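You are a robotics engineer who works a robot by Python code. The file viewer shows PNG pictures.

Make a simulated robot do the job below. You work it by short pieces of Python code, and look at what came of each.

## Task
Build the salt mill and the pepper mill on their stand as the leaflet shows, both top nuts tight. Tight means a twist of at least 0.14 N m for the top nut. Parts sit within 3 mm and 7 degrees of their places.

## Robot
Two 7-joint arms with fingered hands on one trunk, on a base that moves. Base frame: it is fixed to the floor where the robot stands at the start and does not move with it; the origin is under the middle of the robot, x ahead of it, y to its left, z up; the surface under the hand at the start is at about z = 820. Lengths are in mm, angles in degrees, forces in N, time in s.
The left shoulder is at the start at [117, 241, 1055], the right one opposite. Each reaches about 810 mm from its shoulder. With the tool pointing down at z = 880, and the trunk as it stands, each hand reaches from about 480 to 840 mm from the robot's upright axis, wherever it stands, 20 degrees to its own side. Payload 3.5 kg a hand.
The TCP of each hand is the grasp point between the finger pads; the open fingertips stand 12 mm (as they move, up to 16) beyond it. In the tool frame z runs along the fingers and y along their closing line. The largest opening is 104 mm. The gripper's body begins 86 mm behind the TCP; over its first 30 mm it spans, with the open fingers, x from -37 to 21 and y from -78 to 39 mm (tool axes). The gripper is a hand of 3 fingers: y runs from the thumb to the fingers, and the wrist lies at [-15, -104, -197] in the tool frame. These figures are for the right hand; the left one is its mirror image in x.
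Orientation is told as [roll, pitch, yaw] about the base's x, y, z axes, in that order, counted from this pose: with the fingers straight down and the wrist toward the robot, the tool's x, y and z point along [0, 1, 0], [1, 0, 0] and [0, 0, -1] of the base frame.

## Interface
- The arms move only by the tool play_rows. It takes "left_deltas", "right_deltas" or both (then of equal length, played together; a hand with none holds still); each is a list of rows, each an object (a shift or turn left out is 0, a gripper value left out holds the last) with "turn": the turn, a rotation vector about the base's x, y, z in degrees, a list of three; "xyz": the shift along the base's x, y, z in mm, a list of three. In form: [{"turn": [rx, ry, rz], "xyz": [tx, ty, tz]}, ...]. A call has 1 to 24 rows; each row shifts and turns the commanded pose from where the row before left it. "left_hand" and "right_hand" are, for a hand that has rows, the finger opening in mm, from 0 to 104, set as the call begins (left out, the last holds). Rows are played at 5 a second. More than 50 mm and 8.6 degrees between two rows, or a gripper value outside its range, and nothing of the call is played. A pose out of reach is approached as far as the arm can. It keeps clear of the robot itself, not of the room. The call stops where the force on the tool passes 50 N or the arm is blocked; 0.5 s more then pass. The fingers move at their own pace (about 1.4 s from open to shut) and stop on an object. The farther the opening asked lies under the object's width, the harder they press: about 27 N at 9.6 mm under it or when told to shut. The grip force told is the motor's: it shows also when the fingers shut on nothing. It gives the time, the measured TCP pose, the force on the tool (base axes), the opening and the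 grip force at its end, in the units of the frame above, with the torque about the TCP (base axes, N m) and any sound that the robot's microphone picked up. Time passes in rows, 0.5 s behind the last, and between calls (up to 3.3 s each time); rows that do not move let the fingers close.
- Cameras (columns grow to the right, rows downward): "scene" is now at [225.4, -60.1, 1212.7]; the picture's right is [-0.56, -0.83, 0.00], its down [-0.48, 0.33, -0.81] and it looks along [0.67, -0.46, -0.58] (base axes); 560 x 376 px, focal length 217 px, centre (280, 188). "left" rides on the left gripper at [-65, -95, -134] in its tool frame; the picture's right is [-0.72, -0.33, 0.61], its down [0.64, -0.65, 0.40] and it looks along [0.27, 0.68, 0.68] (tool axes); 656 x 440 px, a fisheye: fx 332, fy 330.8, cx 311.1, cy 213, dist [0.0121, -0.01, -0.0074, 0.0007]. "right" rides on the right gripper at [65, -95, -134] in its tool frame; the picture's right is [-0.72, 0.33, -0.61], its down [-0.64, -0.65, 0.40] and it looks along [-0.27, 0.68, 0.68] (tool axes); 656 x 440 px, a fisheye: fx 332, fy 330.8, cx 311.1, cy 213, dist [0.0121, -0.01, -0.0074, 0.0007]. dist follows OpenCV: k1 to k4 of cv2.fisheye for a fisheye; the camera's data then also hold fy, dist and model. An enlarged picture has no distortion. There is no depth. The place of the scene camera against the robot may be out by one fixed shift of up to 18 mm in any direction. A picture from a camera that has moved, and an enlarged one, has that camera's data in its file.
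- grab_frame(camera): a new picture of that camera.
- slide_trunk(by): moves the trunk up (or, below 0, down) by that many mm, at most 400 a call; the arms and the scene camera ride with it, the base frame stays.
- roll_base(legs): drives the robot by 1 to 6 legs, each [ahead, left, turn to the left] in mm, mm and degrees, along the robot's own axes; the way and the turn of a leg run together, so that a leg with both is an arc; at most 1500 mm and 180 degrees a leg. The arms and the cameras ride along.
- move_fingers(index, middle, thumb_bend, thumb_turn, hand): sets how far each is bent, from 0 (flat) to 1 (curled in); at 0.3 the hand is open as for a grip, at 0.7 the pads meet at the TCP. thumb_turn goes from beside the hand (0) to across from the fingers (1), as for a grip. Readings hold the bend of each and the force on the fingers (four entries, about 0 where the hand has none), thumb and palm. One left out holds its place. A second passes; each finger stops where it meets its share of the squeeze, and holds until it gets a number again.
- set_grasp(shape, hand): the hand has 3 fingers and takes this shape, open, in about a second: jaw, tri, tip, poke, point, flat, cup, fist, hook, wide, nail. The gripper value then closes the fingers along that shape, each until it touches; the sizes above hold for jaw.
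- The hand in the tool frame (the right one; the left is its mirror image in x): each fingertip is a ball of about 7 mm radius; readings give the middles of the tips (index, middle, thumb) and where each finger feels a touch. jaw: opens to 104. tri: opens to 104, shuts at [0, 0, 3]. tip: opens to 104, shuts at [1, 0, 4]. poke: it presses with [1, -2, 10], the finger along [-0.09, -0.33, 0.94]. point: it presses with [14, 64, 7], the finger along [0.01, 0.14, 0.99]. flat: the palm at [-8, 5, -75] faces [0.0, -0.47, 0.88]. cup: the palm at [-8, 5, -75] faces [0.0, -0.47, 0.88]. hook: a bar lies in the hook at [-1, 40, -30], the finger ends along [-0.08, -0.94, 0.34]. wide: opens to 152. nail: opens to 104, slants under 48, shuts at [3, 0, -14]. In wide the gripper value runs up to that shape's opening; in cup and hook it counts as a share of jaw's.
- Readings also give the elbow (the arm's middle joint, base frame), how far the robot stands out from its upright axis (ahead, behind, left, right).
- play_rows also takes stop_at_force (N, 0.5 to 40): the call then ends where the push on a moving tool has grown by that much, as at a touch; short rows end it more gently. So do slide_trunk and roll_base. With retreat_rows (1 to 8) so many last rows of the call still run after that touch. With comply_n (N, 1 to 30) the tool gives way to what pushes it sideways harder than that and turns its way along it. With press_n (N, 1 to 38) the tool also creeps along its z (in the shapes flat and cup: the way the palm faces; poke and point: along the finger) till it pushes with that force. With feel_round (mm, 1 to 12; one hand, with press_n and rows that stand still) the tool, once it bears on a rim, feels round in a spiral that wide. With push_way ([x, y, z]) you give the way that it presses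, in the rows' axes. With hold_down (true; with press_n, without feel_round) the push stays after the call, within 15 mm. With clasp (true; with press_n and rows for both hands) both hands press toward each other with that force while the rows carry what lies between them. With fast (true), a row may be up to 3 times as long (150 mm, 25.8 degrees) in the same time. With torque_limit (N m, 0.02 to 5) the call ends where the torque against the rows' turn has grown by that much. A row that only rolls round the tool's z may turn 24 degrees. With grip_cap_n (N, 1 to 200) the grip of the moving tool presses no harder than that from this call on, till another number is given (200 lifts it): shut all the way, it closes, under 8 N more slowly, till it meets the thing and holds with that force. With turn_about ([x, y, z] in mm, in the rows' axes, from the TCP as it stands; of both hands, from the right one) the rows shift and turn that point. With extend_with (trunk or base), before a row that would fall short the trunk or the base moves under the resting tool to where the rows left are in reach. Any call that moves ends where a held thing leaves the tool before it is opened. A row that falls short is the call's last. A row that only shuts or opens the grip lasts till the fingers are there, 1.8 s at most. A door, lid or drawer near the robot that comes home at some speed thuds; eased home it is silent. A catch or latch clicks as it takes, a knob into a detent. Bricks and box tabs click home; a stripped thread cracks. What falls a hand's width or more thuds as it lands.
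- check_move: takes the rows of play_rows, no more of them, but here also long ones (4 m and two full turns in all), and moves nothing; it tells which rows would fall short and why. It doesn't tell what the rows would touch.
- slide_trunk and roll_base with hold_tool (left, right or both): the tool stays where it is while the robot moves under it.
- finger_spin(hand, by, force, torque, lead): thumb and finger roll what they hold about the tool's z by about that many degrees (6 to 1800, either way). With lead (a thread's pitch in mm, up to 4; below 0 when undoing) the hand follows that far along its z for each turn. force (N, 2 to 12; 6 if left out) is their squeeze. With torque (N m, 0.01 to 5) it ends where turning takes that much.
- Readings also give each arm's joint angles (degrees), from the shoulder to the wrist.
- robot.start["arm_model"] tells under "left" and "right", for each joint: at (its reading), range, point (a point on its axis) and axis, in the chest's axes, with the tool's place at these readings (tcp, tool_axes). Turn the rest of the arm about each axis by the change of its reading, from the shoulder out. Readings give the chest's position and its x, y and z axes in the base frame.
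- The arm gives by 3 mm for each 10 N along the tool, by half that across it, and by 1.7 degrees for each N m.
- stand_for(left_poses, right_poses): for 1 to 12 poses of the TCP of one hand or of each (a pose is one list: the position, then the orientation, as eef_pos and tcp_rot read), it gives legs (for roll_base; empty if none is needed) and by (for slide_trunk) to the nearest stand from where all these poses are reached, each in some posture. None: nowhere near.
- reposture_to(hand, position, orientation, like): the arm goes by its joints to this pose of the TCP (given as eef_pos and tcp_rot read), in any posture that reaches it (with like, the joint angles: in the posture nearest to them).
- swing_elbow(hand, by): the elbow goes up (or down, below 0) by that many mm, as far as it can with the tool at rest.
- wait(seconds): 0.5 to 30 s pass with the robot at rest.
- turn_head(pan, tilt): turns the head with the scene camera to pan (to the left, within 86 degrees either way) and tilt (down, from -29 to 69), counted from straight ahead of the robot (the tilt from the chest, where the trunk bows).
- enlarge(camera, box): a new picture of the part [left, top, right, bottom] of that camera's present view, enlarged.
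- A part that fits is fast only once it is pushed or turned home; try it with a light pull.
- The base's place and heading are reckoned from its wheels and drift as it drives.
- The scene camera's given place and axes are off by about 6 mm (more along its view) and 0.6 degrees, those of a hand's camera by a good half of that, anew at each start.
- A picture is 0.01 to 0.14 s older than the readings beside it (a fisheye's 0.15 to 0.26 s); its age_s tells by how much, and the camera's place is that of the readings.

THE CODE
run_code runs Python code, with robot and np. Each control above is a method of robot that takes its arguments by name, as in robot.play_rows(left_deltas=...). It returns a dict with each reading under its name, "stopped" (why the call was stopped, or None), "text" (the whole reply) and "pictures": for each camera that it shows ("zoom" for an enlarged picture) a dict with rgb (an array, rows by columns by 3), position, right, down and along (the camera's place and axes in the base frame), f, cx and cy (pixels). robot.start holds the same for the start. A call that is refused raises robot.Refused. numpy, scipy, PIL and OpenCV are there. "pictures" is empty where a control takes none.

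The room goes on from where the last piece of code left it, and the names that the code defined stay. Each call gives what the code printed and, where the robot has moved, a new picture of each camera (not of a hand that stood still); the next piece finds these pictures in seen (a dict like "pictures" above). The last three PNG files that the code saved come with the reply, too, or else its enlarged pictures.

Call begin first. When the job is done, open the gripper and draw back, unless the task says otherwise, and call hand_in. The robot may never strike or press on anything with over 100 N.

Request:
begin()

```text
The code runs in /workdir/runs/start0.
t: 0.0
left_eef_pos: [568.7, -43.0, 1232.3]
left_tcp_rot: [0.0, 0.0, 0.0]
left_force: [-1.3, 0.0, 0.5]
left_ft_torque: [0.01, -0.01, -0.02]
left_grip_width: 103.9
left_gripper_force: 0.2
left_shape: jaw
left_bend: [0.3, 0.3, 0.3, 0.97]
left_finger forces: [0.0, 0.0, 0.0, 0.0, 0.1, 0.0]
left_fingertips: [[-6.4, 58.7, 2.9], [11.1, 59.3, 4.1], [-0.1, -58.7, 2.2]]
left_joint angles: [140.1, -23.3, -23.2, 26.1, 23.8, -111.6, 33.6]
left_elbow: [330.2, 113.0, 1229.8]
right_eef_pos: [324.9, -479.4, 1071.8]
right_tcp_rot: [-0.1, 0.0, 0.1]
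right_force: [0.8, 0.1, -0.4]
right_ft_torque: [0.03, 0.01, 0.02]
right_grip_width: 103.6
right_gripper_force: 0.2
right_shape: jaw
right_bend: [0.3, 0.3, 0.3, 0.97]
right_finger forces: [0.0, 0.0, 0.0, 0.1, 0.0, 0.0]
right_fingertips: [[6.4, 58.5, 3.0], [-11.0, 59.0, 3.3], [0.1, -59.3, 1.7]]
right_joint angles: [-14.5, 77.3, 93.8, 118.1, 98.3, -115.2, 16.9]
right_elbow: [93.9, -538.3, 1020.3]
trunk travel left (down, up): [-154.0, 600.0]
robot x, y, heading: [0.1, -1.7, 0.1]
stands out: [645.0, 240.0, 310.0, 598.0]
chest position: [97.5, 0.6, 1059.5]
chest axes: [[0.962, 0.0, -0.2729], [0.0, 1.0, 0.0], [0.2729, 0.0, 0.962]]
head pan, tilt: [-34.1, 35.6]
at 0 s; pictures: scene, right, left
```

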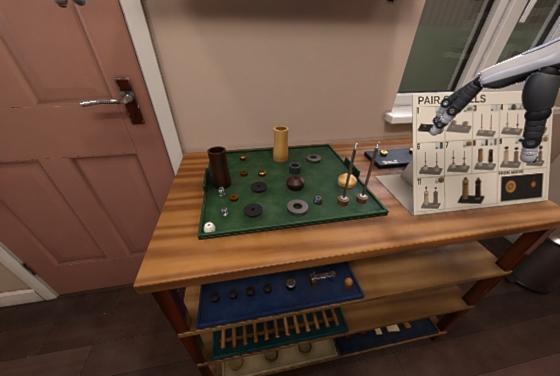

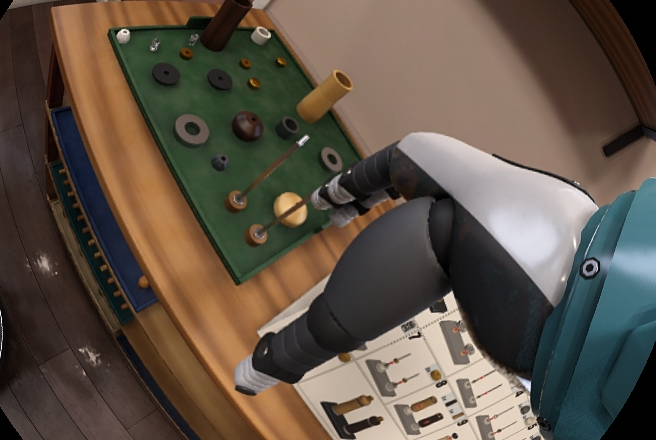

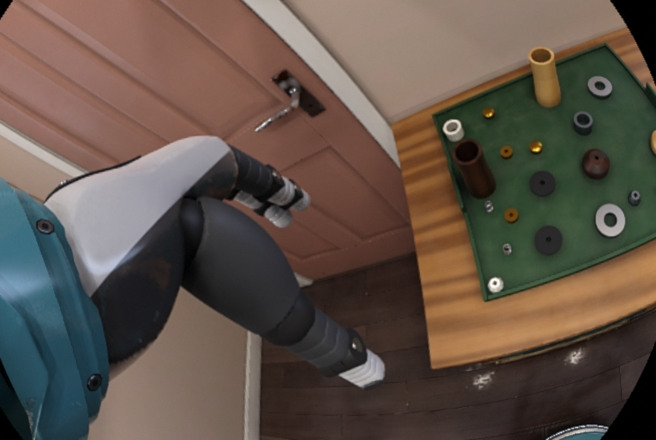

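```python
import time, os
print(robot.start.keys())
for k,v in robot.start['pictures'].items():
    print(k,{a:b for a,b in v.items() if a!='rgb'}, v['rgb'].shape)
print(robot.start['arm_model'])
from PIL import Image
def save(p,name,s=1):
    im=Image.fromarray(p['rgb'] if isinstance(p,dict) else p)
    if s!=1: im=im.resize((int(im.width*s),int(im.height*s)),Image.LANCZOS)
    im.save(name)
r=robot.enlarge(camera='scene',box=[400,85,560,220]); print(r['text']); save(r['pictures']['zoom'],'a.png')
print({a:b for a,b in r['pictures']['zoom'].items() if a!='rgb'}, r['pictures']['zoom']['rgb'].shape)
r=robot.enlarge(camera='scene',box=[190,115,420,245]); save(r['pictures']['zoom'],'b.png')
r=robot.enlarge(camera='left',box=[420,30,656,310]); save(r['pictures']['zoom'],'c.png')
```

```text
dict_keys(['stopped', 'text', 't', 'left_eef_pos', 'left_tcp_rot', 'left_force', 'left_ft_torque', 'left_grip_width', 'left_gripper_force', 'left_shape', 'left_bend', 'left_finger forces', 'left_fingertips', 'left_joint angles', 'left_elbow', 'right_eef_pos', 'right_tcp_rot', 'right_force', 'right_ft_torque', 'right_grip_width', 'right_gripper_force', 'right_shape', 'right_bend', 'right_finger forces', 'right_fingertips', 'right_joint angles', 'right_elbow', 'trunk travel left (down, up)', 'robot x, y, heading', 'stands out', 'chest position', 'chest axes', 'head pan, tilt', 'pictures', 'arm_model'])
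scene {'position': array([ 225.4,  -60.1, 1212.7]), 'right': array([-0.5601, -0.8284,  0.    ]), 'down': array([-0.4817,  0.3257, -0.8135]), 'along': array([ 0.6739, -0.4557, -0.5815]), 'f': 216.8, 'cx': 280.0, 'cy': 188.0, 'age_s': 0.029} (376, 560, 3)
right {'position': array([ 230.5, -414.4, 1205.9]), 'right': array([ 0.3278, -0.7176,  0.6145]), 'down': array([-0.6516, -0.6426, -0.403 ]), 'along': array([ 0.6841, -0.2682, -0.6783]), 'f': 332.0, 'cx': 311.1, 'cy': 213.0, 'fy': 330.8, 'dist': array([ 0.0121, -0.01  , -0.0074,  0.0007]), 'model': 'fisheye', 'age_s': 0.173} (440, 656, 3)
left {'position': array([ 474.7, -107.7, 1365.9]), 'right': array([-0.3266, -0.7187, -0.6138]), 'down': array([-0.6529,  0.6412, -0.4034]), 'along': array([ 0.6835,  0.269 , -0.6786]), 'f': 332.0, 'cx': 311.1, 'cy': 213.0, 'fy': 330.8, 'dist': array([ 0.0121, -0.01  , -0.0074,  0.0007]), 'model': 'fisheye', 'age_s': 0.231} (440, 656, 3)
{'left': {'at': [140.07, -23.34, -23.18, 26.08, 23.81, -111.56, 33.59], 'range': [[-66.0, 170.0], [-23.0, 147.0], [-147.0, 147.0], [2.0, 144.0], [-164.0, 164.0], [-115.0, 115.0], [-172.0, 172.0]], 'point': [[20.0, 173.5, 0.0], [20.0, 240.5, 0.0], [73.3, 204.7, 63.7], [174.6, 110.7, 225.9], [218.5, 69.1, 297.4], [251.7, -28.3, 456.3], [295.5, -28.3, 423.0]], 'axis': [[0.0, -1.0, 0.0], [-0.7668, 0.0, 0.6418], [-0.5893, 0.3961, -0.7041], [0.0682, -0.844, -0.5319], [-0.1755, 0.5147, -0.8392], [-0.3341, -0.833, -0.441], [-0.7968, -0.0004, 0.6043]], 'slides': [False, False, False, False, False, False, False], 'tcp': [405.9, -43.3, 295.0], 'tool_axes': [[-0.0003, 1.0, 0.0003], [0.9621, 0.0002, 0.2727], [0.2727, 0.0003, -0.9621]]}, 'right': {'at': [-14.54, 77.25, 93.84, 118.1, 98.28, -115.17, 16.92], 'range': [[-66.0, 170.0], [-23.0, 147.0], [-147.0, 147.0], [2.0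, 144.0], [-164.0, 164.0], [-115.0, 115.0], [-172.0, 172.0]], 'point': [[20.0, -173.5, 0.0], [20.0, -240.5, 0.0], [15.0, -328.8, -19.3], [8.4, -541.0, -36.9], [25.9, -545.1, 55.0], [60.8, -494.9, 234.2], [104.6, -494.9, 200.9]], 'axis': [[0.0, -1.0, 0.0], [-0.968, 0.0, 0.2511], [-0.0554, -0.9753, -0.2136], [-0.9822, 0.0148, 0.1873], [0.1845, 0.2652, 0.9464], [0.1768, -0.9562, 0.2334], [0.7966, -0.0003, -0.6045]], 'slides': [False, False, False, False, False, False, False], 'tcp': [215.0, -479.9, 72.8], 'tool_axes': [[-0.0009, 1.0, -0.0017], [0.9622, 0.0013, 0.2724], [0.2724, -0.0014, -0.9622]]}}
2.79 times; it has an f, cx and cy of its own
{'position': array([ 225.4,  -60.1, 1212.7]), 'right': array([-0.5601, -0.8284,  0.    ]), 'down': array([-0.4817,  0.3257, -0.8135]), 'along': array([ 0.6739, -0.4557, -0.5815]), 'f': 603.9, 'cx': -219.9, 'cy': 286.9, 'age_s': 0.029} (376, 560, 3)
at 0 s; pictures: a.png, b.png, c.png
```

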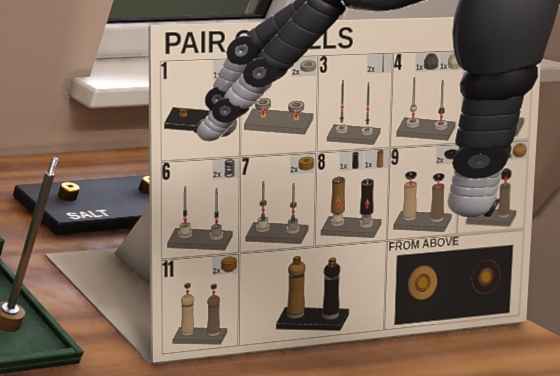

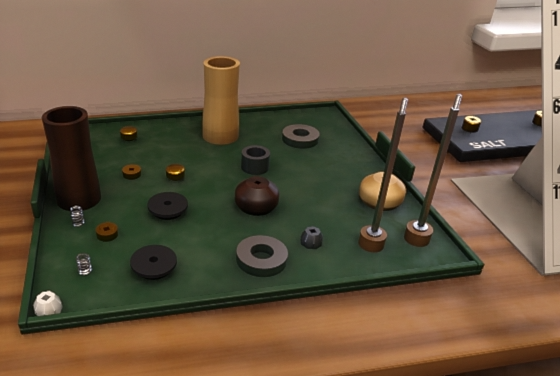

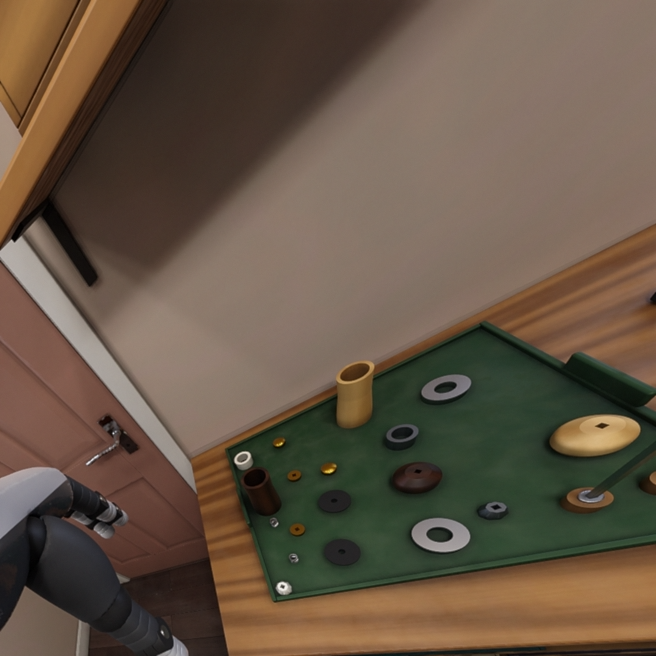

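```python
r=robot.check_move(right_deltas=[{"xyz":[0,0,180]}]); print(r['text'])
r=robot.play_rows(right_deltas=[{"xyz":[0,0,30]}]*6); print(r['text'])
r=robot.turn_head(pan=-70,tilt=25); print(r['text'])
```

```text
right hand would fall short: row 1 (row 1: joint 1, 3, 6 at its end (1 is at the shoulder); short by 125.0 mm and 0.0 degrees; another posture of the arm reaches the last pose; with extend_with the robot looks for a place from which the rows are in reach)
right fingertips at the last pose, as now bent (base frame): [[383.0, -474.0, 1249.0], [384.0, -491.0, 1248.0], [266.0, -480.0, 1250.0]]
t: 1.2
left_eef_pos: [569.1, -43.2, 1232.3]
left_tcp_rot: [0.0, 0.0, 0.0]
left_force: [0.1, 0.1, 0.7]
left_ft_torque: [-0.04, -0.01, 0.0]
left_grip_width: 103.9
left_gripper_force: 0.2
left_shape: jaw
left_bend: [0.3, 0.3, 0.3, 0.97]
left_finger forces: [0.0, 0.0, 0.0, 0.0, 0.1, 0.1]
left_fingertips: [[-6.4, 58.7, 2.9], [11.1, 59.3, 4.1], [-0.1, -58.7, 2.2]]
left_joint angles: [138.8, -23.2, -23.1, 27.6, 23.3, -112.1, 33.8]
left_elbow: [329.2, 112.6, 1227.9]
right_eef_pos: [326.6, -479.2, 1127.6]
right_tcp_rot: [-0.1, -0.1, 0.2]
right_force: [0.0, 0.1, 0.1]
right_ft_torque: [0.03, 0.05, 0.01]
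right_grip_width: 103.6
right_gripper_force: 0.1
right_shape: jaw
right_bend: [0.3, 0.3, 0.3, 0.97]
right_finger forces: [0.0, 0.0, 0.0, 0.0, 0.1, 0.1]
right_fingertips: [[6.4, 58.5, 3.0], [-11.0, 59.0, 3.3], [0.1, -59.3, 1.7]]
right_joint angles: [-61.3, 84.5, 141.9, 109.3, 102.3, -115.4, 17.4]
right_elbow: [98.0, -541.8, 1075.2]
right hand out of reach, approached as far as the arm can: row 2 (row 2: joint 1, 3, 6 at its end (1 is at the shoulder); short by 4.0 mm and 0.0 degrees)
right joints allow a turn about the tool's z of: [0.0, -30.0]
trunk travel left (down, up): [-154.0, 600.0]
robot x, y, heading: [0.2, -1.7, 0.1]
stands out: [646.0, 240.0, 310.0, 602.0]
chest position: [98.4, -0.3, 1062.6]
chest axes: [[0.9628, 0.0001, -0.2702], [-0.0001, 1.0, 0.0001], [0.2702, -0.0001, 0.9628]]
head pan, tilt: [-34.1, 35.6]
t: 2.7
left_eef_pos: [568.7, -43.0, 1232.3]
left_tcp_rot: [0.0, 0.0, 0.0]
left_force: [0.7, -1.0, -0.3]
left_ft_torque: [0.05, -0.01, 0.0]
left_grip_width: 103.9
left_gripper_force: 0.0
left_shape: jaw
left_bend: [0.3, 0.3, 0.3, 0.97]
left_finger forces: [0.0, 0.0, 0.0, 0.0, 0.0, 0.1]
left_fingertips: [[-6.4, 58.7, 2.9], [11.1, 59.3, 4.1], [-0.1, -58.7, 2.2]]
left_joint angles: [138.8, -23.2, -23.1, 27.7, 23.3, -112.1, 33.8]
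left_elbow: [329.2, 112.6, 1227.9]
right_eef_pos: [325.8, -479.6, 1128.0]
right_tcp_rot: [-0.1, -0.1, 0.1]
right_force: [-0.2, 0.4, 0.0]
right_ft_torque: [-0.01, -0.02, -0.01]
right_grip_width: 103.6
right_gripper_force: 0.1
right_shape: jaw
right_bend: [0.3, 0.3, 0.3, 0.97]
right_finger forces: [0.0, 0.1, 0.1, 0.0, 0.0, 0.0]
right_fingertips: [[6.4, 58.5, 3.0], [-11.0, 59.0, 3.3], [0.1, -59.3, 1.7]]
right_joint angles: [-61.1, 84.4, 141.6, 109.3, 102.3, -115.3, 17.4]
right_elbow: [98.0, -541.8, 1075.2]
trunk travel left (down, up): [-154.0, 600.0]
robot x, y, heading: [0.1, -1.7, 0.1]
stands out: [645.0, 240.0, 310.0, 602.0]
chest position: [97.9, -0.2, 1062.7]
chest axes: [[0.9629, 0.0, -0.2698], [0.0, 1.0, 0.0], [0.2698, 0.0, 0.9629]]
head pan, tilt: [-70.0, 25.1]
at 3 s; pictures: scene, right
```

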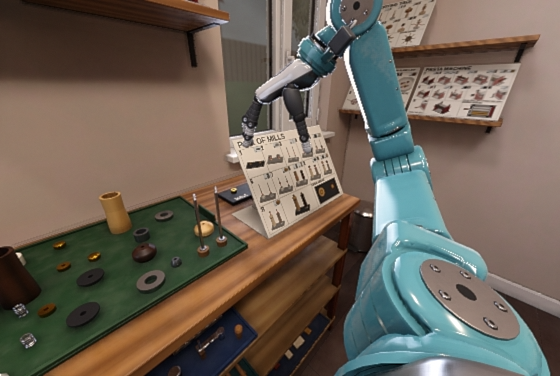

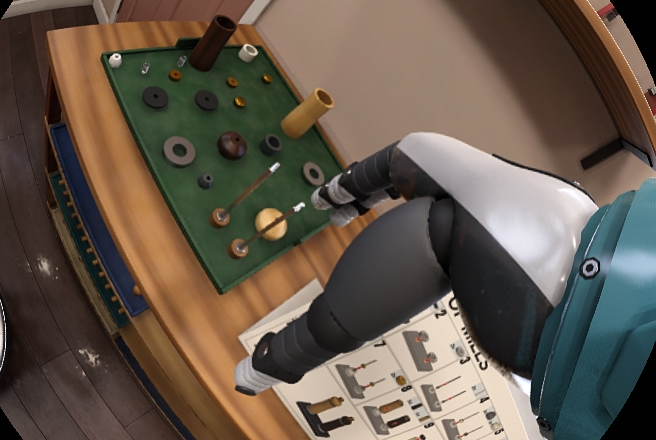

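```python
rows=[{"xyz":[35,20,0]}]*5
r=robot.check_move(right_deltas=rows); print(r['text'])
r=robot.play_rows(right_deltas=rows)
def brief(r,h=('left','right')):
    print('t',r['t'],'stopped',r['stopped'])
    for a in h:
        print(a,r[a+'_eef_pos'],r[a+'_tcp_rot'],'F',r[a+'_force'],'T',r[a+'_ft_torque'],'w',r[a+'_grip_width'],'gf',r[a+'_gripper_force'],'q',r[a+'_joint angles'])
    std={'t','stopped'}
    for line in r['text'].split('\n'):
        k=line.split(':')[0]
        if k.startswith('left_') or k.startswith('right_') or k in ('t','trunk travel left (down, up)','robot x, y, heading','stands out','chest position','chest axes','head pan, tilt'): continue
        print('  >',line)
brief(r)
r=robot.enlarge(camera='scene',box=[230,120,350,240]); save(r['pictures']['zoom'],'a.png',2)
```

```text
every row is in reach
right fingertips at the last pose, as now bent (base frame): [[558.0, -374.0, 1125.0], [559.0, -391.0, 1124.0], [441.0, -380.0, 1125.0]]
t 4.1 stopped None
left [569.2, -42.5, 1234.4] [0.0, 0.0, 0.0] F [-0.6, -0.1, 0.2] T [-0.02, 0.03, -0.02] w 103.9 gf 0.0 q [139.0, -23.1, -23.7, 27.5, 24.0, -112.0, 34.0]
right [499.5, -379.7, 1128.5] [-0.1, 0.0, 0.1] F [-0.7, 0.6, 0.5] T [0.0, -0.02, 0.02] w 103.6 gf 0.1 q [-44.0, 111.5, 107.0, 100.1, 89.5, -101.2, 31.0]
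  > right joints allow a turn about the tool's z of: [100.0, -90.0]
at 4 s; pictures: scene, right, a.png
```

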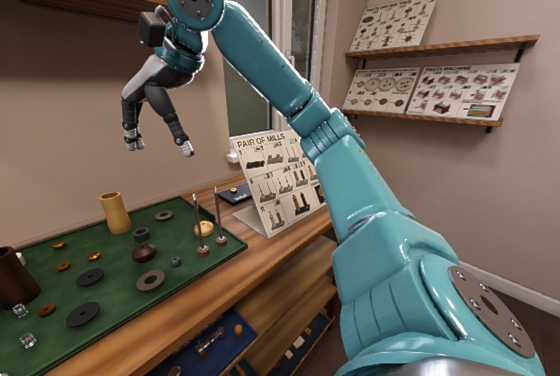

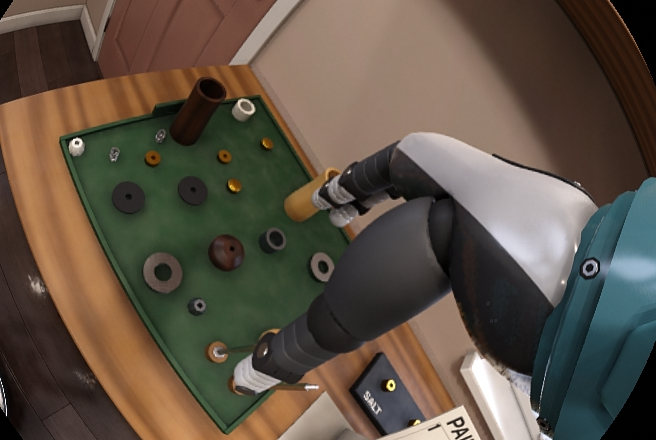

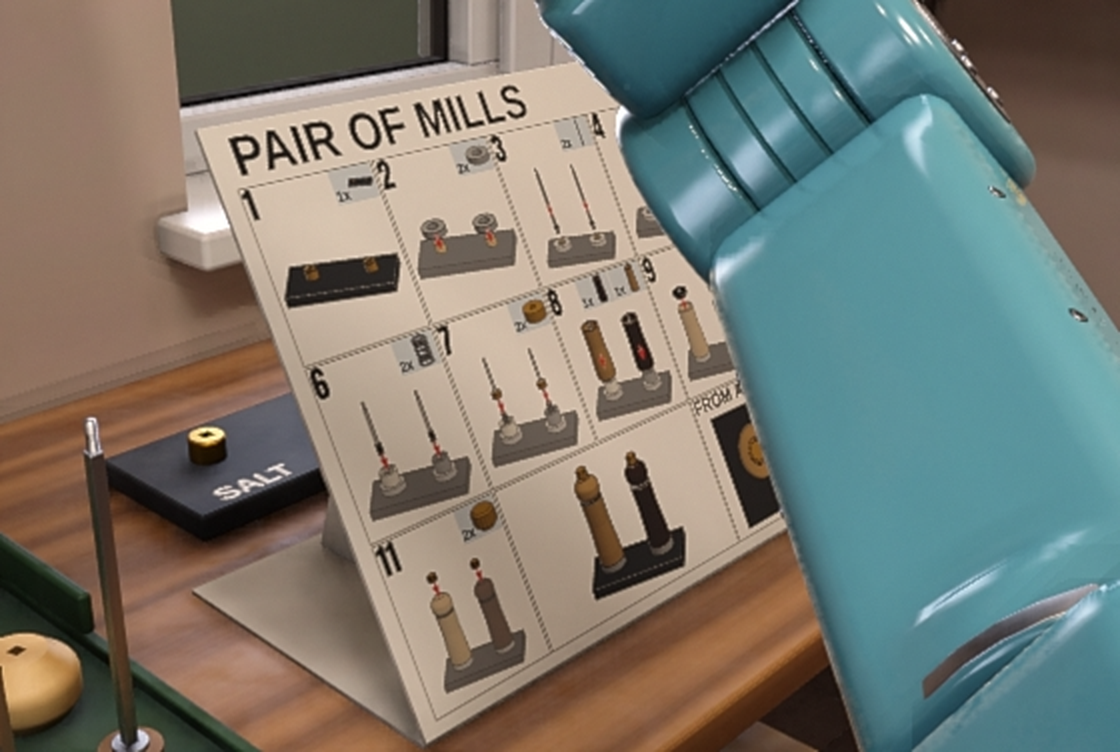

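```python
ims=[];look={}
for pan,tilt in [(-30,-5),(-30,65),(60,50),(-86,60)]:
    r=robot.turn_head(pan=pan,tilt=tilt)
    p=r['pictures']['scene']; look[(pan,tilt)]=p; ims.append(p['rgb']); print(p['position'],p['along'])
save(np.vstack([np.hstack(ims[:2]),np.hstack(ims[2:])]),'a.png',1.3)
```

```text
Traceback (most recent call last):
  File "code4", line 4, in <module>
    p=r['pictures']['scene']; look[(pan,tilt)]=p; ims.append(p['rgb']); print(p['position'],p['along'])
      ~~~~~~~~~~~~~^^^^^^^^^
KeyError: 'scene'
at 6 s; pictures: scene
```

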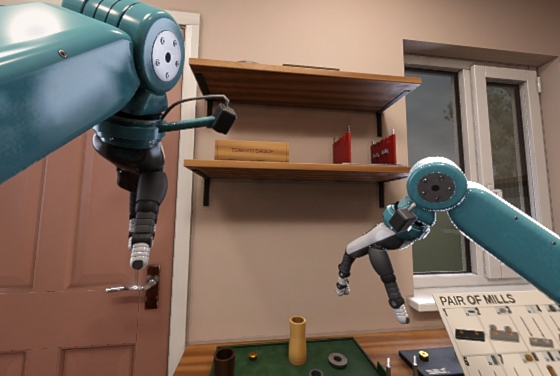

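```python
def grab(c):
    return robot.grab_frame(camera=c)['pictures'][c]
ims=[];look={}
for pan,tilt in [(-30,-5),(-30,65),(60,50),(-86,60)]:
    r=robot.turn_head(pan=pan,tilt=tilt)
    p=grab('scene'); look[(pan,tilt)]=p; ims.append(p['rgb']); print(p['position'],p['along'])
save(np.vstack([np.hstack(ims[:2]),np.hstack(ims[2:])]),'a.png',1.3)
```

```text
[ 231.6  -55.8 1295.9] [ 0.862  -0.4992  0.0878]
[ 196.7  -35.6 1168.4] [ 0.3669 -0.2125 -0.9056]
[ 181.6   79.9 1189.8] [ 0.3221  0.5563 -0.7661]
[ 140.9  -78.4 1174.9] [ 0.0358 -0.4986 -0.8661]
at 13 s; pictures: scene, a.png
```

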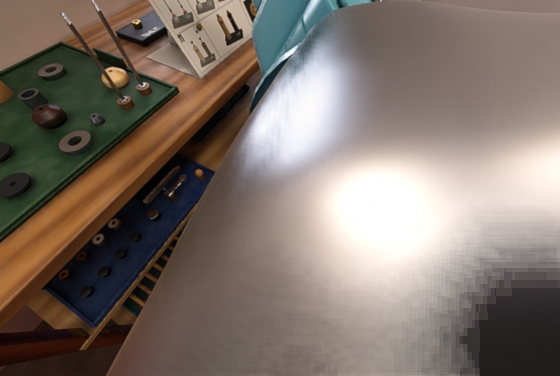

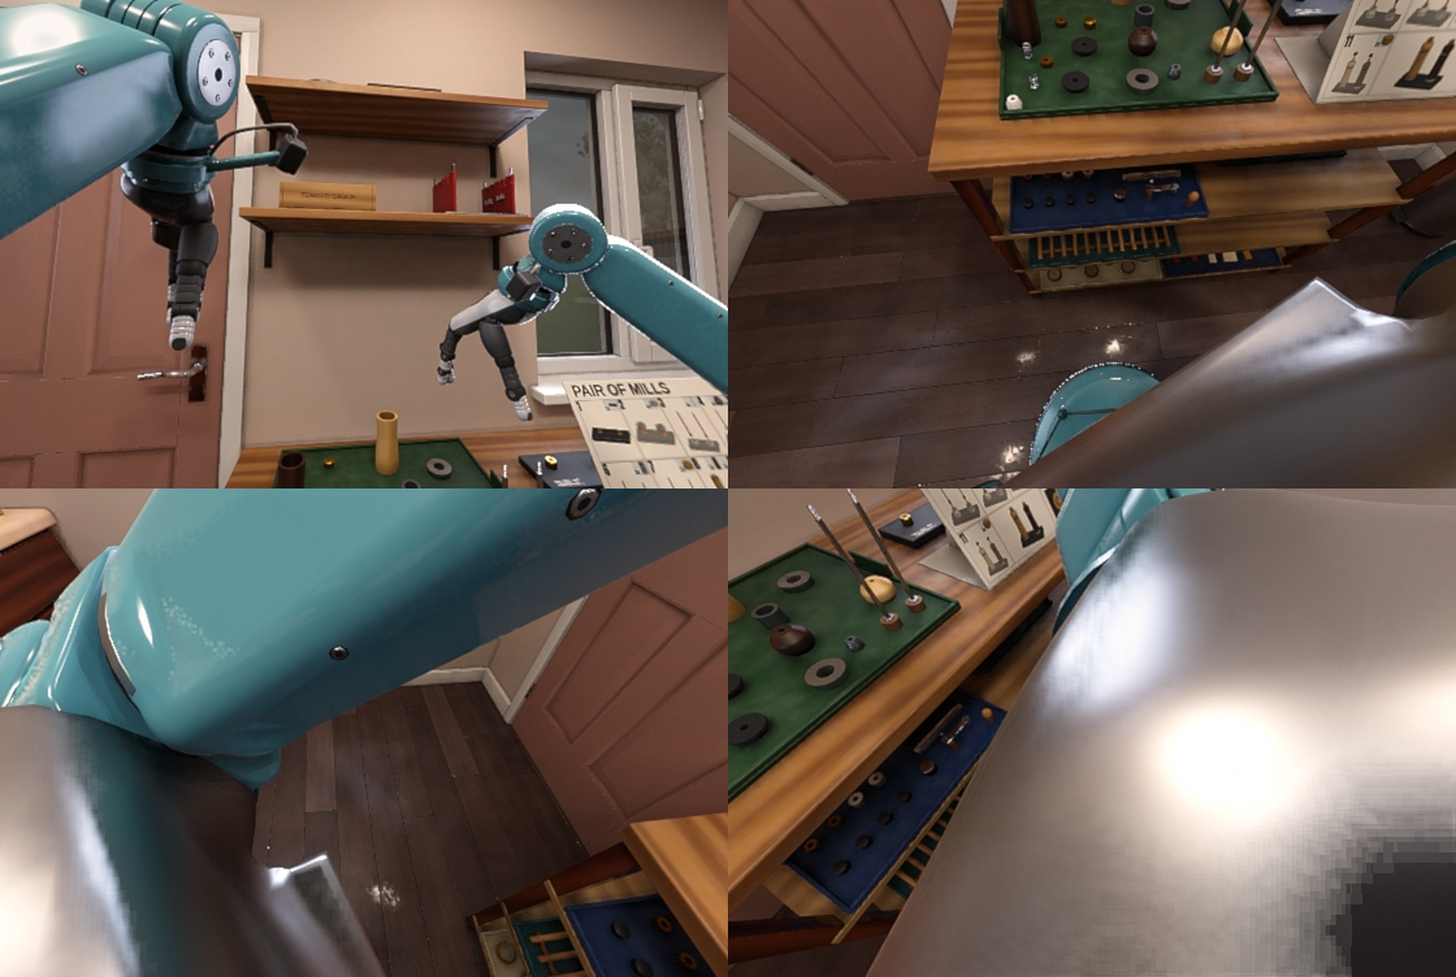

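```python
import cv2
from scipy.spatial.transform import Rotation as Rot
from scipy.optimize import least_squares
np.set_printoptions(precision=1,suppress=True,linewidth=200)
A=np.array
def camR(p):
    M=np.array([p['right'],p['down'],p['along']],float).T
    U,_,Vt=np.linalg.svd(M); return U@Vt
def ray(p,u,v):
    if p.get('model')=='fisheye':
        K=np.array([[p['f'],0,p['cx']],[0,p['fy'],p['cy']],[0,0,1]])
        x=(u-p['cx'])/p['f']; y=(v-p['cy'])/p['fy']; td=np.hypot(x,y); k=p['dist']; th=td
        for _ in range(20): th=td/(1+k[0]*th**2+k[1]*th**4+k[2]*th**6+k[3]*th**8)
        d=np.array([x/td*np.sin(th),y/td*np.sin(th),np.cos(th)]) if td>1e-9 else np.array([0,0,1.])
    else:
        d=np.array([(u-p['cx'])/p['f'],(v-p['cy'])/p.get('fy',p['f']),1.]); d/=np.linalg.norm(d)
    return np.array(p['position'],float),camR(p)@d
def hit(p,u,v,z):
    o,d=ray(p,u,v); return o+d*(z-o[2])/d[2]
def proj(p,X):
    X=np.atleast_2d(np.array(X,float)); c=(X-np.array(p['position']))@camR(p)
    if p.get('model')=='fisheye':
        r=np.hypot(c[:,0],c[:,1])+1e-12; th=np.arctan2(r,c[:,2]); k=p['dist']; td=th*(1+k[0]*th**2+k[1]*th**4+k[2]*th**6+k[3]*th**8)
        out=np.c_[p['cx']+p['f']*td*c[:,0]/r,p['cy']+p['fy']*td*c[:,1]/r]
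    else: out=np.c_[p['cx']+p['f']*c[:,0]/c[:,2],p['cy']+p.get('fy',p['f'])*c[:,1]/c[:,2]]
    return out[0] if len(out)==1 else out
def tri(*obs):
    M=np.zeros((3,3));b=np.zeros(3);L=[]
    for p,u,v in obs:
        o,d=ray(p,u,v); Q=np.eye(3)-np.outer(d,d); M+=Q;b+=Q@o;L.append((o,Q))
    X=np.linalg.solve(M,b); return X,[round(float(np.linalg.norm(Q@(X-o))),1) for o,Q in L]
S0=robot.start['pictures']['scene']
for n,(u,v) in dict(tFL=(135,287),tFR=(560,228),tBL=(183,152),trayFL=(198,239),trayFR=(388,214),trayBR=(329,146),lBL=(414,215),lBR=(548,201),lback=(377,176),salt=(384,154),standFL=(378,167)).items(): print(n,hit(S0,u,v,820))
P=look[(-30,-5)]
print('leaf top',tri((S0,413,92),(P,432,293)))
print('shelf',tri((P,408,166),(P,408,166.1)) if 0 else '')
AM=robot.start['arm_model']
R0=np.array([[0,1,0],[1,0,0],[0,0,-1.]]).T
def rpy2R(rpy): return Rot.from_euler('xyz',rpy,degrees=True).as_matrix()@R0
def R2rpy(R): return Rot.from_matrix(R@R0.T).as_euler('xyz',degrees=True)
def fk(h,q,st):
    m=AM[h]; R=np.eye(3);t=np.zeros(3);pts=[]
    for i in range(7):
        a=np.array(m['axis'][i]);a/=np.linalg.norm(a);p=np.array(m['point'][i])
        pts.append(R@p+t)
        Ri=Rot.from_rotvec(a*np.radians(q[i]-m['at'][i])).as_matrix()
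        t=R@(p-Ri@p)+t;R=R@Ri
    C=np.array(st['chest axes']).T;c=np.array(st['chest position'])
    tcp=R@np.array(m['tcp'])+t; Rt=R@np.array(m['tool_axes']).T
    return C@tcp+c,C@Rt,np.array(pts)@C.T+c
st=robot.wait(seconds=0.5)
for h in ('left','right'):
    p,R,pts=fk(h,st[h+'_joint angles'],st);print(p,R2rpy(R),st[h+'_eef_pos']);print(pts)
```

```text
tFL [566.8  41.7 820. ]
tFR [ 151.1 -846.7  820. ]
tBL [1109.  -182.5  820. ]
trayFL [617.9 -93.5 820. ]
trayFR [ 420.4 -539.7  820. ]
trayBR [ 818.9 -714.2  820. ]
lBL [ 379.4 -593.3  820. ]
lBR [ 195.9 -969.9  820. ]
lback [ 554.8 -678.2  820. ]
salt [ 641.3 -842.3  820. ]
standFL [ 590.5 -733.2  820. ]
leaf top (array([ 497.1, -608.3, 1102.9]), [2.5, 2.5])
shelf 
[ 569.5  -43.  1233.9] [ 0.  -0.   0.1] [568.2, -42.7, 1232.4]
[[ 116.9  173.9 1057.8]
 [ 116.9  240.9 1057.8]
 [ 186.4  205.4 1103.5]
 [ 330.4  112.  1229.7]
 [ 391.5   70.  1287. ]
 [ 465.   -28.2 1431.1]
 [ 498.1  -28.2 1387.2]]
[ 500.2 -379.2 1128.4] [-0.1 -0.   0.2] [499.8, -380.0, 1128.1]
[[ 116.9 -173.1 1057.8]
 [ 116.9 -240.1 1057.8]
 [ 145.3 -324.4 1074.4]
 [ 229.3 -511.2 1133.2]
 [ 290.8 -490.5 1200.7]
 [ 395.7 -394.3 1325.6]
 [ 428.8 -394.3 1281.6]]
at 14 s; pictures: scene
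```

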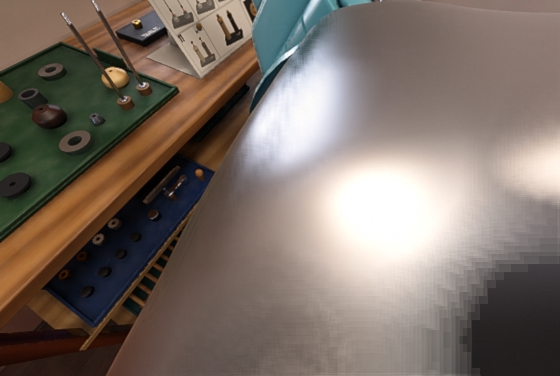

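```python
r=robot.turn_head(pan=-50,tilt=40)
r=robot.slide_trunk(by=220,hold_tool='both'); print(r['text'])
```

```text
t: 18.8
left_eef_pos: [569.4, -43.6, 1232.6]
left_tcp_rot: [0.0, 0.0, 0.0]
left_force: [0.0, 0.6, 0.9]
left_ft_torque: [-0.01, -0.01, 0.0]
left_grip_width: 103.9
left_gripper_force: 0.2
left_shape: jaw
left_bend: [0.3, 0.3, 0.3, 0.97]
left_finger forces: [0.1, 0.1, 0.1, 0.0, 0.0, 0.0]
left_fingertips: [[-6.4, 58.7, 2.9], [11.1, 59.3, 4.1], [-0.1, -58.7, 2.2]]
left_joint angles: [86.8, -13.1, -40.0, 65.2, 20.7, -107.6, 44.1]
left_elbow: [337.9, 154.9, 1258.2]
right_eef_pos: [499.2, -380.0, 1126.4]
right_tcp_rot: [-0.1, -0.1, 0.1]
right_force: [-0.6, 0.0, 1.1]
right_ft_torque: [-0.01, 0.03, 0.02]
right_grip_width: 103.6
right_gripper_force: 0.0
right_shape: jaw
right_bend: [0.3, 0.3, 0.3, 0.97]
right_finger forces: [0.0, 0.1, 0.0, 0.0, 0.0, 0.1]
right_fingertips: [[6.4, 58.5, 3.0], [-11.0, 59.0, 3.3], [0.1, -59.3, 1.7]]
right_joint angles: [-67.1, 104.8, 77.4, 109.1, 74.2, -63.1, 38.2]
right_elbow: [148.6, -524.0, 1304.6]
trunk travel left (down, up): [-374.0, 380.0]
robot x, y, heading: [0.1, -1.7, 0.1]
stands out: [645.0, 240.0, 304.0, 591.0]
chest position: [27.8, 0.8, 1278.6]
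chest axes: [[0.997, 0.0, -0.0768], [0.0, 1.0, -0.0001], [0.0768, 0.0001, 0.997]]
head pan, tilt: [-50.0, 40.0]
at 19 s; pictures: scene
```

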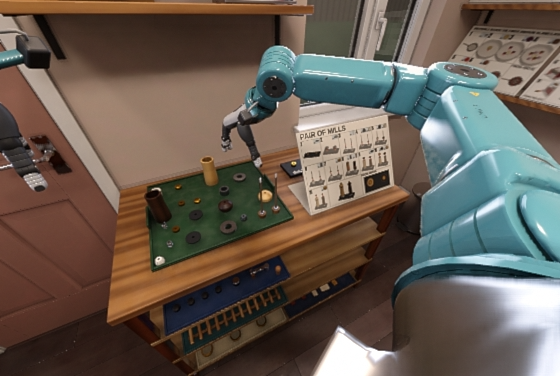

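```python
def zoom(c,box):
    return robot.enlarge(camera=c,box=[float(b) for b in box])['pictures']['zoom']
z=zoom('scene',[290,110,400,215]); save(z,'a.png',2); print(z['f'])
z=zoom('scene',[296,125,350,187]); save(z,'b.png',2); print(z['f'])
z=zoom('scene',[338,116,396,178]); save(z,'c.png',2); print(z['f'])
```

```text
776.4
1314.9
1314.9
at 19 s; pictures: a.png, b.png, c.png
```

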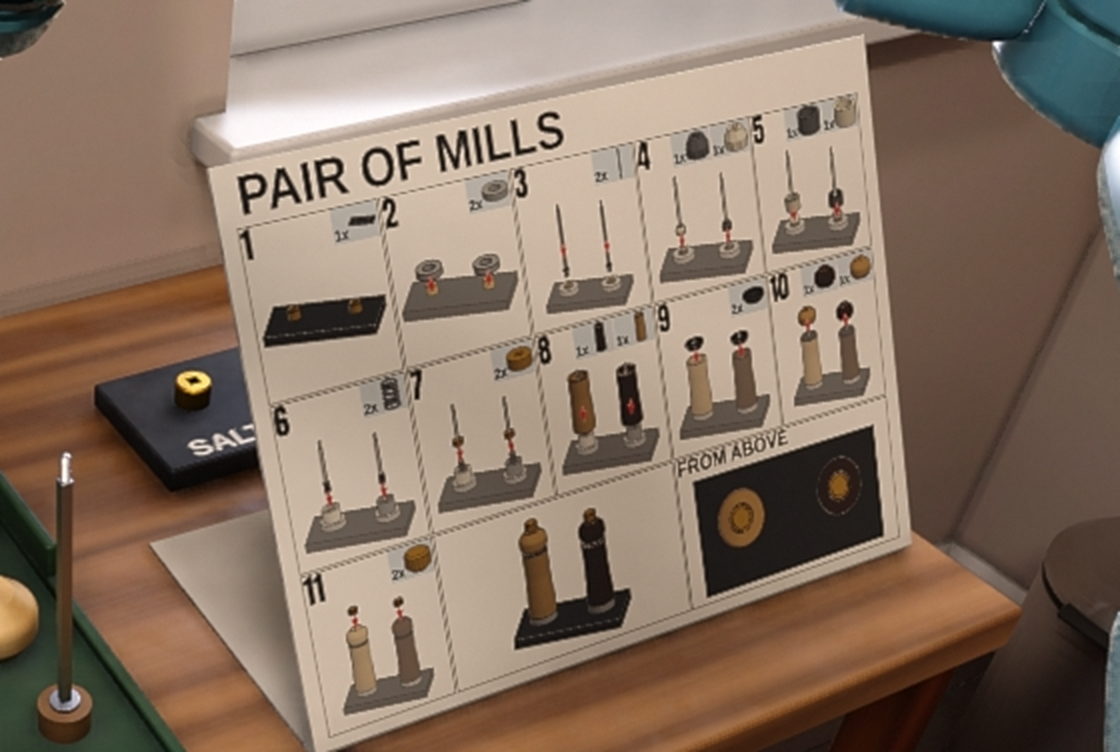

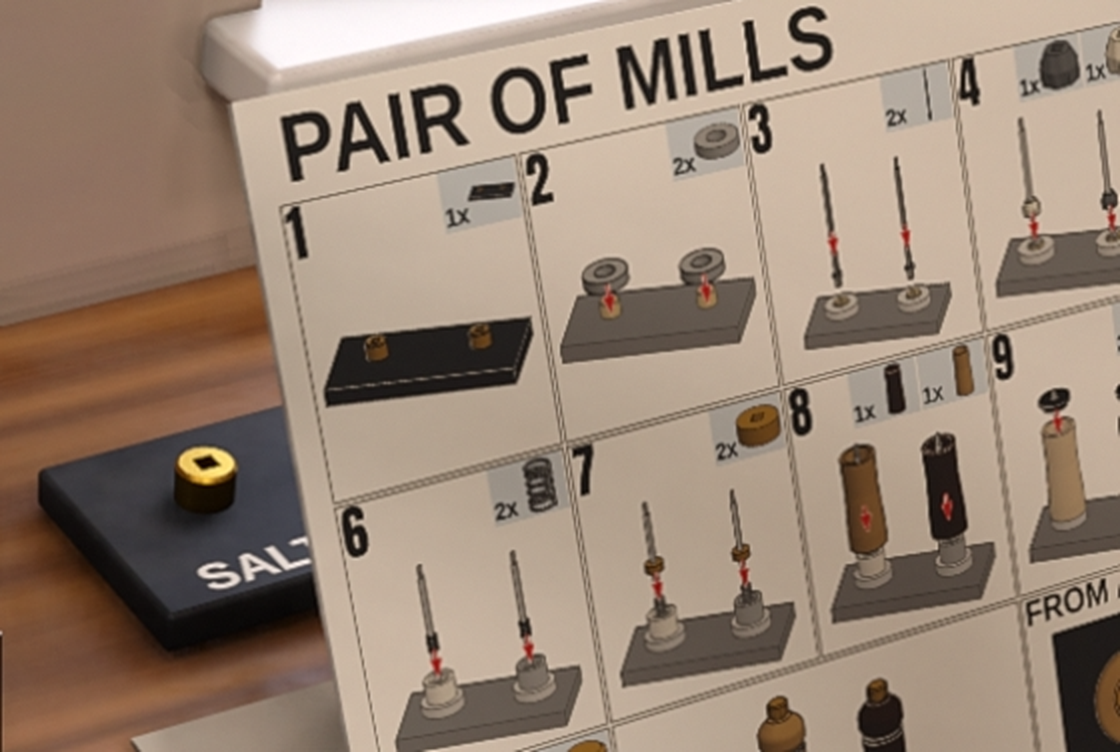

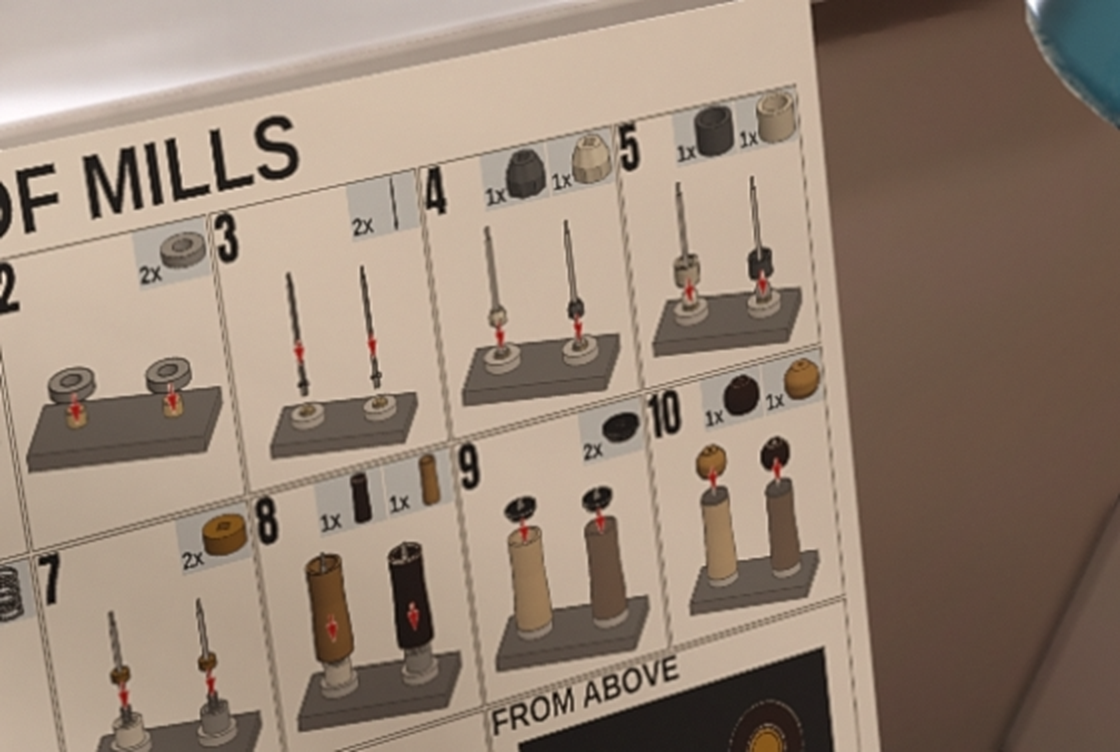

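```python
TH=np.radians(-25.0)
RW=np.array([[np.cos(TH),-np.sin(TH),0],[np.sin(TH),np.cos(TH),0],[0,0,1]])
def W(X): return np.array(X)@RW
def B(X): return RW@np.array(X,float)
S1=grab('scene')
Z1=zoom('scene',[290,110,400,215])
print('leaf TL',W(tri((S0,413,92),(P,432,293),(Z1,208/2,166/2))[0]), tri((S0,413,92),(P,432,293),(Z1,208/2,166/2))[1])
for n,(u,v) in dict(lBL=(313,752),lBR=(910,547),lback=(149,543),standFL=(172,489),standBL=(98,410),tFR=(1022,606)).items(): print(n,W(hit(Z1,u/2,v/2,820)))
Z0=dict(position=[225.4,-60.1,1212.7],right=S0['right'],down=S0['down'],along=S0['along'],f=603.9,cx=-219.9,cy=286.9)
X,e=tri((Z0,69,185),(Z1,194/2,381/2)); print('salt',W(X),e)
print(W(hit(Z0,69,185,850)),W(hit(Z0,149,179,850)),W(hit(Z1,194/2,381/2,850)))
X,e=tri((P,408,166),(S1,313,7)); print('shelf',W(X),e)
Rg=grab('right'); save(Rg,'a.png',2)
z=zoom('right',[330,330,470,440]); save(z,'b.png',1.5)
```

```text
leaf TL [ 733.7 -362.5 1095.2] [2.9, 3.8, 1.1]
lBL [ 598. -368.  820.]
lBR [ 589.9 -789.4  820. ]
lback [ 790.9 -367.2  820. ]
standFL [ 833.6 -405.   820. ]
standBL [ 934.6 -399.7  820. ]
tFR [ 522.  -806.2  820. ]
salt [ 881.1 -444.8  862.6] [0.8, 0.8]
[ 903.2 -462.2  850. ] [ 903.1 -581.1  850. ] [ 898.9 -454.   850. ]
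shelf [ 959.3 -506.5 1435.5] [24.3, 24.3]
at 19 s; pictures: a.png, b.png
```

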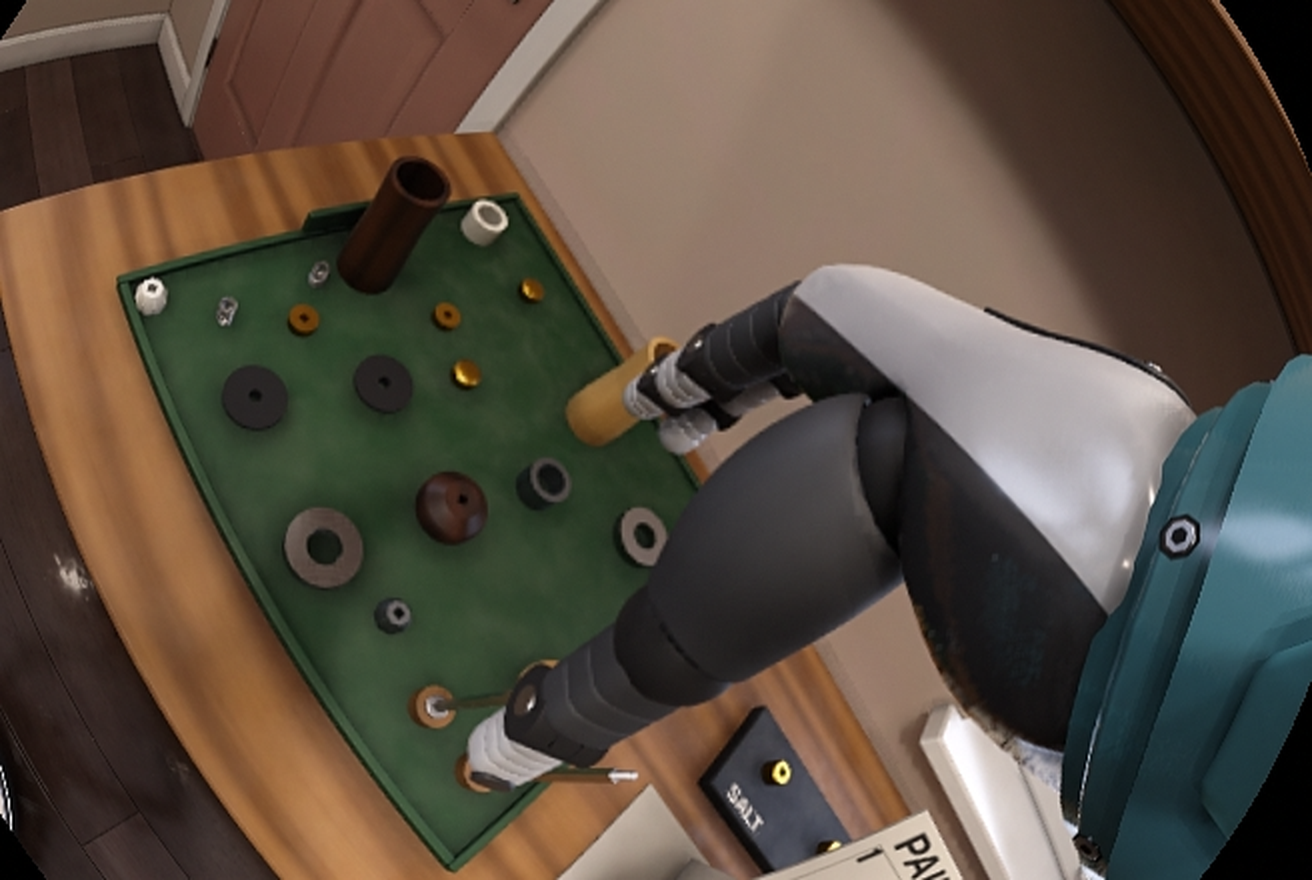

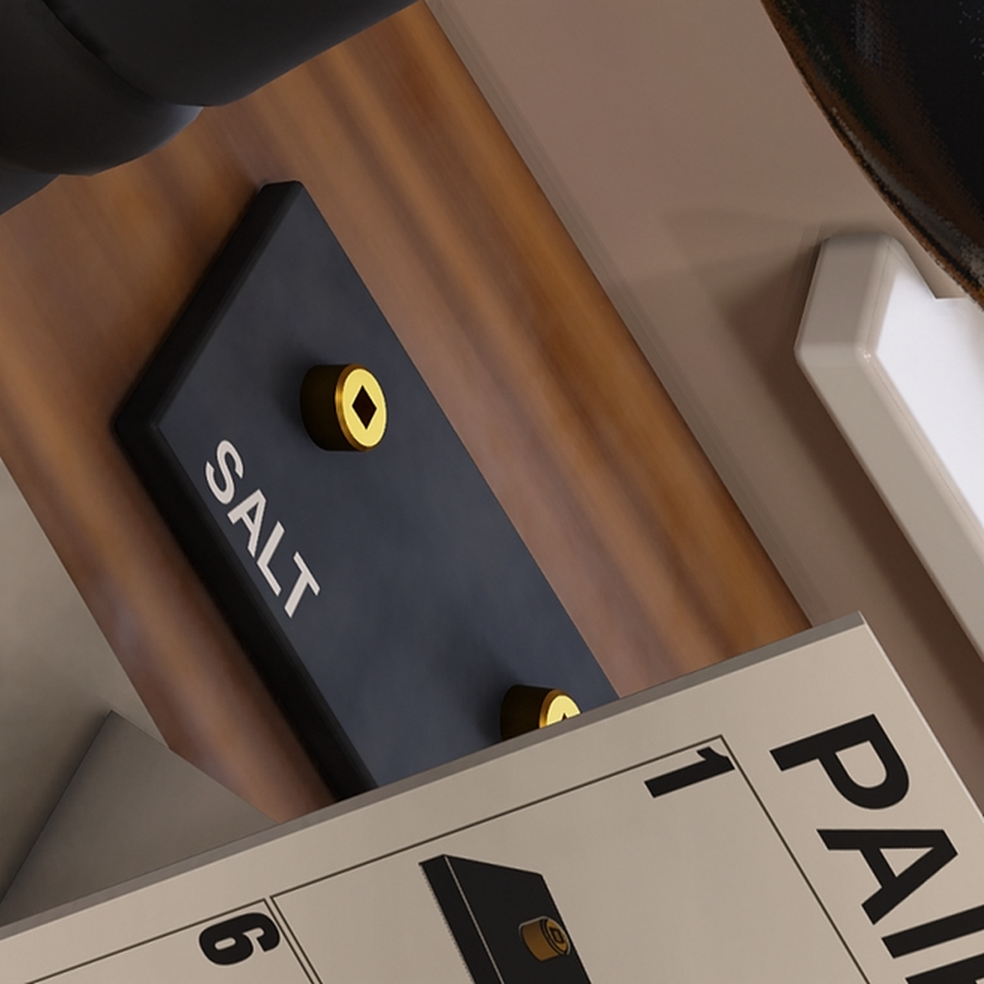

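```python
zs=z
X,e=tri((zs,365/1.5,407/1.5),(Z1,194/2,381/2),(Z0,69,185)); print('salt',W(X),e)
zt=X[2]
print('pep',W(hit(zs,566/1.5,728/1.5,zt)))
X,e=tri((zs,113/1.5,423/1.5),(Z1,172/2,489/2)); print('standFL',W(X),e)
X,e=tri((zs,862/1.5,615/1.5),(Z1,208/2,166/2),(S0,413,92)); print('leafTL',W(X),e)
X,e=tri((zs,870/1.5,355/1.5),(Z1,198/2,120/2)); print('sill',W(X),e)
parts0=dict(coneW=(151,297,832),spr1=(227,312,832),spr2=(318,274,832),bush1=(303,320,830),bush2=(446,316,830),nut1=(466,374,830),nut2=(531,290,830),burrW=(484,222,835),bodyD=(368,268,822),bodyL=(595,418,822),disc1=(254,398,830),disc2=(383,383,830),ring1=(323,547,830),ring2=(642,537,830),coneD=(393,615,832),headD=(451,508,840),burrD=(543,483,835),sh1=(433,707,838),sh2=(478,773,838))
PW={k:W(hit(Rg,u/2,v/2,z_)) for k,(u,v,z_) in parts0.items()}
PW['headL']=W(hit(S0,347,180,840))
for k,v in PW.items(): print(k,v)
for n,(u,v) in dict(tFL=(0,213),tBL=(497,133),trFL=(117,278),trFR=(452,868),trBL=(518,195)).items(): print(n,W(hit(Rg,u/2,v/2,820)))
```

```text
salt [ 881.2 -441.6  861.8] [6.2, 2.9, 3.5]
pep [ 884.5 -550.1  861.8]
standFL [ 823.1 -395.   826.3] [5.2, 5.2]
leafTL [ 735.7 -360.8 1093.3] [9.7, 3.7, 6.0]
sill [ 931.  -463.2 1007.6] [11.4, 11.4]
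coneW [612.  154.3 832. ]
spr1 [664.6 124.8 832. ]
spr2 [750.5 138.1 832. ]
bush1 [721.5 102.  830. ]
bush2 [848.1  71.6 830. ]
nut1 [836.3  15.5 830. ]
nut2 [957.   75.3 830. ]
burrW [943.6 158.4 835. ]
bodyD [804.1 139.1 822. ]
bodyL [950.6 -65.2 822. ]
disc1 [658.3  53.6 830. ]
disc2 [760.4  31.6 830. ]
ring1 [655.1 -62.5 830. ]
ring2 [ 915.5 -182.1  830. ]
coneD [ 674.4 -125.2  832. ]
headD [753.8 -79.7 840. ]
burrD [845.3 -96.  835. ]
sh1 [ 660.8 -191.3  838. ]
sh2 [ 660.6 -246.6  838. ]
headL [ 754.  -254.4  840. ]
tFL [507.3 279.5 820. ]
tBL [1055.3  293.3  820. ]
trFL [593.4 186.4 820. ]
trFR [ 608.2 -294.6  820. ]
trBL [1027.9  197.7  820. ]
at 19 s; pictures: none, as the robot has not moved
```

```python
def rod(a,t):
    K=np.array([[0,-a[2],a[1]],[a[2],0,-a[0]],[-a[1],a[0],0]]); return np.eye(3)+np.sin(t)*K+(1-np.cos(t))*K@K
MM={h:dict(ax=[A(a)/np.linalg.norm(a) for a in AM[h]['axis']],pt=[A(p) for p in AM[h]['point']],at=A(AM[h]['at']),rg=A(AM[h]['range']),tcp=A(AM[h]['tcp']),Rt=Rot.from_matrix(A(AM[h]['tool_axes']).T).as_matrix()) for h in AM}
def fkc(h,q):
    m=MM[h];R=np.eye(3);t=np.zeros(3);pts=[];axs=[]
    for i in range(7):
        p=m['pt'][i];pts.append(R@p+t);axs.append(R@m['ax'][i])
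        Ri=rod(m['ax'][i],np.radians(q[i]-m['at'][i]));t=R@(p-Ri@p)+t;R=R@Ri
    return R@m['tcp']+t,R@m['Rt'],A(pts),A(axs)
# zero pose
p,R,pts,axs=fkc('left',np.zeros(7));print(p,R,pts,axs,sep='\n')
print(np.linalg.norm(pts[3]-pts[1]),np.linalg.norm(pts[5]-pts[3]), R.T@(pts[5]-p), R.T@axs[6])
```

```text
[ -15.3  225.5 -800.3]
[[ 0.   0.8 -0.6]
 [ 1.   0.   0. ]
 [ 0.  -0.6 -0.8]]
[[  20.   173.5    0. ]
 [  20.   240.5    0. ]
 [  20.   240.5  -90.4]
 [  48.8  240.6 -301.6]
 [  20.   240.5 -390.7]
 [  20.   240.6 -580. ]
 [  20.   240.5 -635. ]]
[[ 0. -1.  0.]
 [ 1.  0.  0.]
 [-0. -0.  1.]
 [-0. -1. -0.]
 [ 0. -0.  1.]
 [-0. -1. -0.]
 [ 0. -0.  1.]]
302.9533137929204 279.9080427886743 [  15.1 -104.4 -197.2] [-0.  -0.6 -0.8]
at 19 s; pictures: none, as the robot has not moved
```

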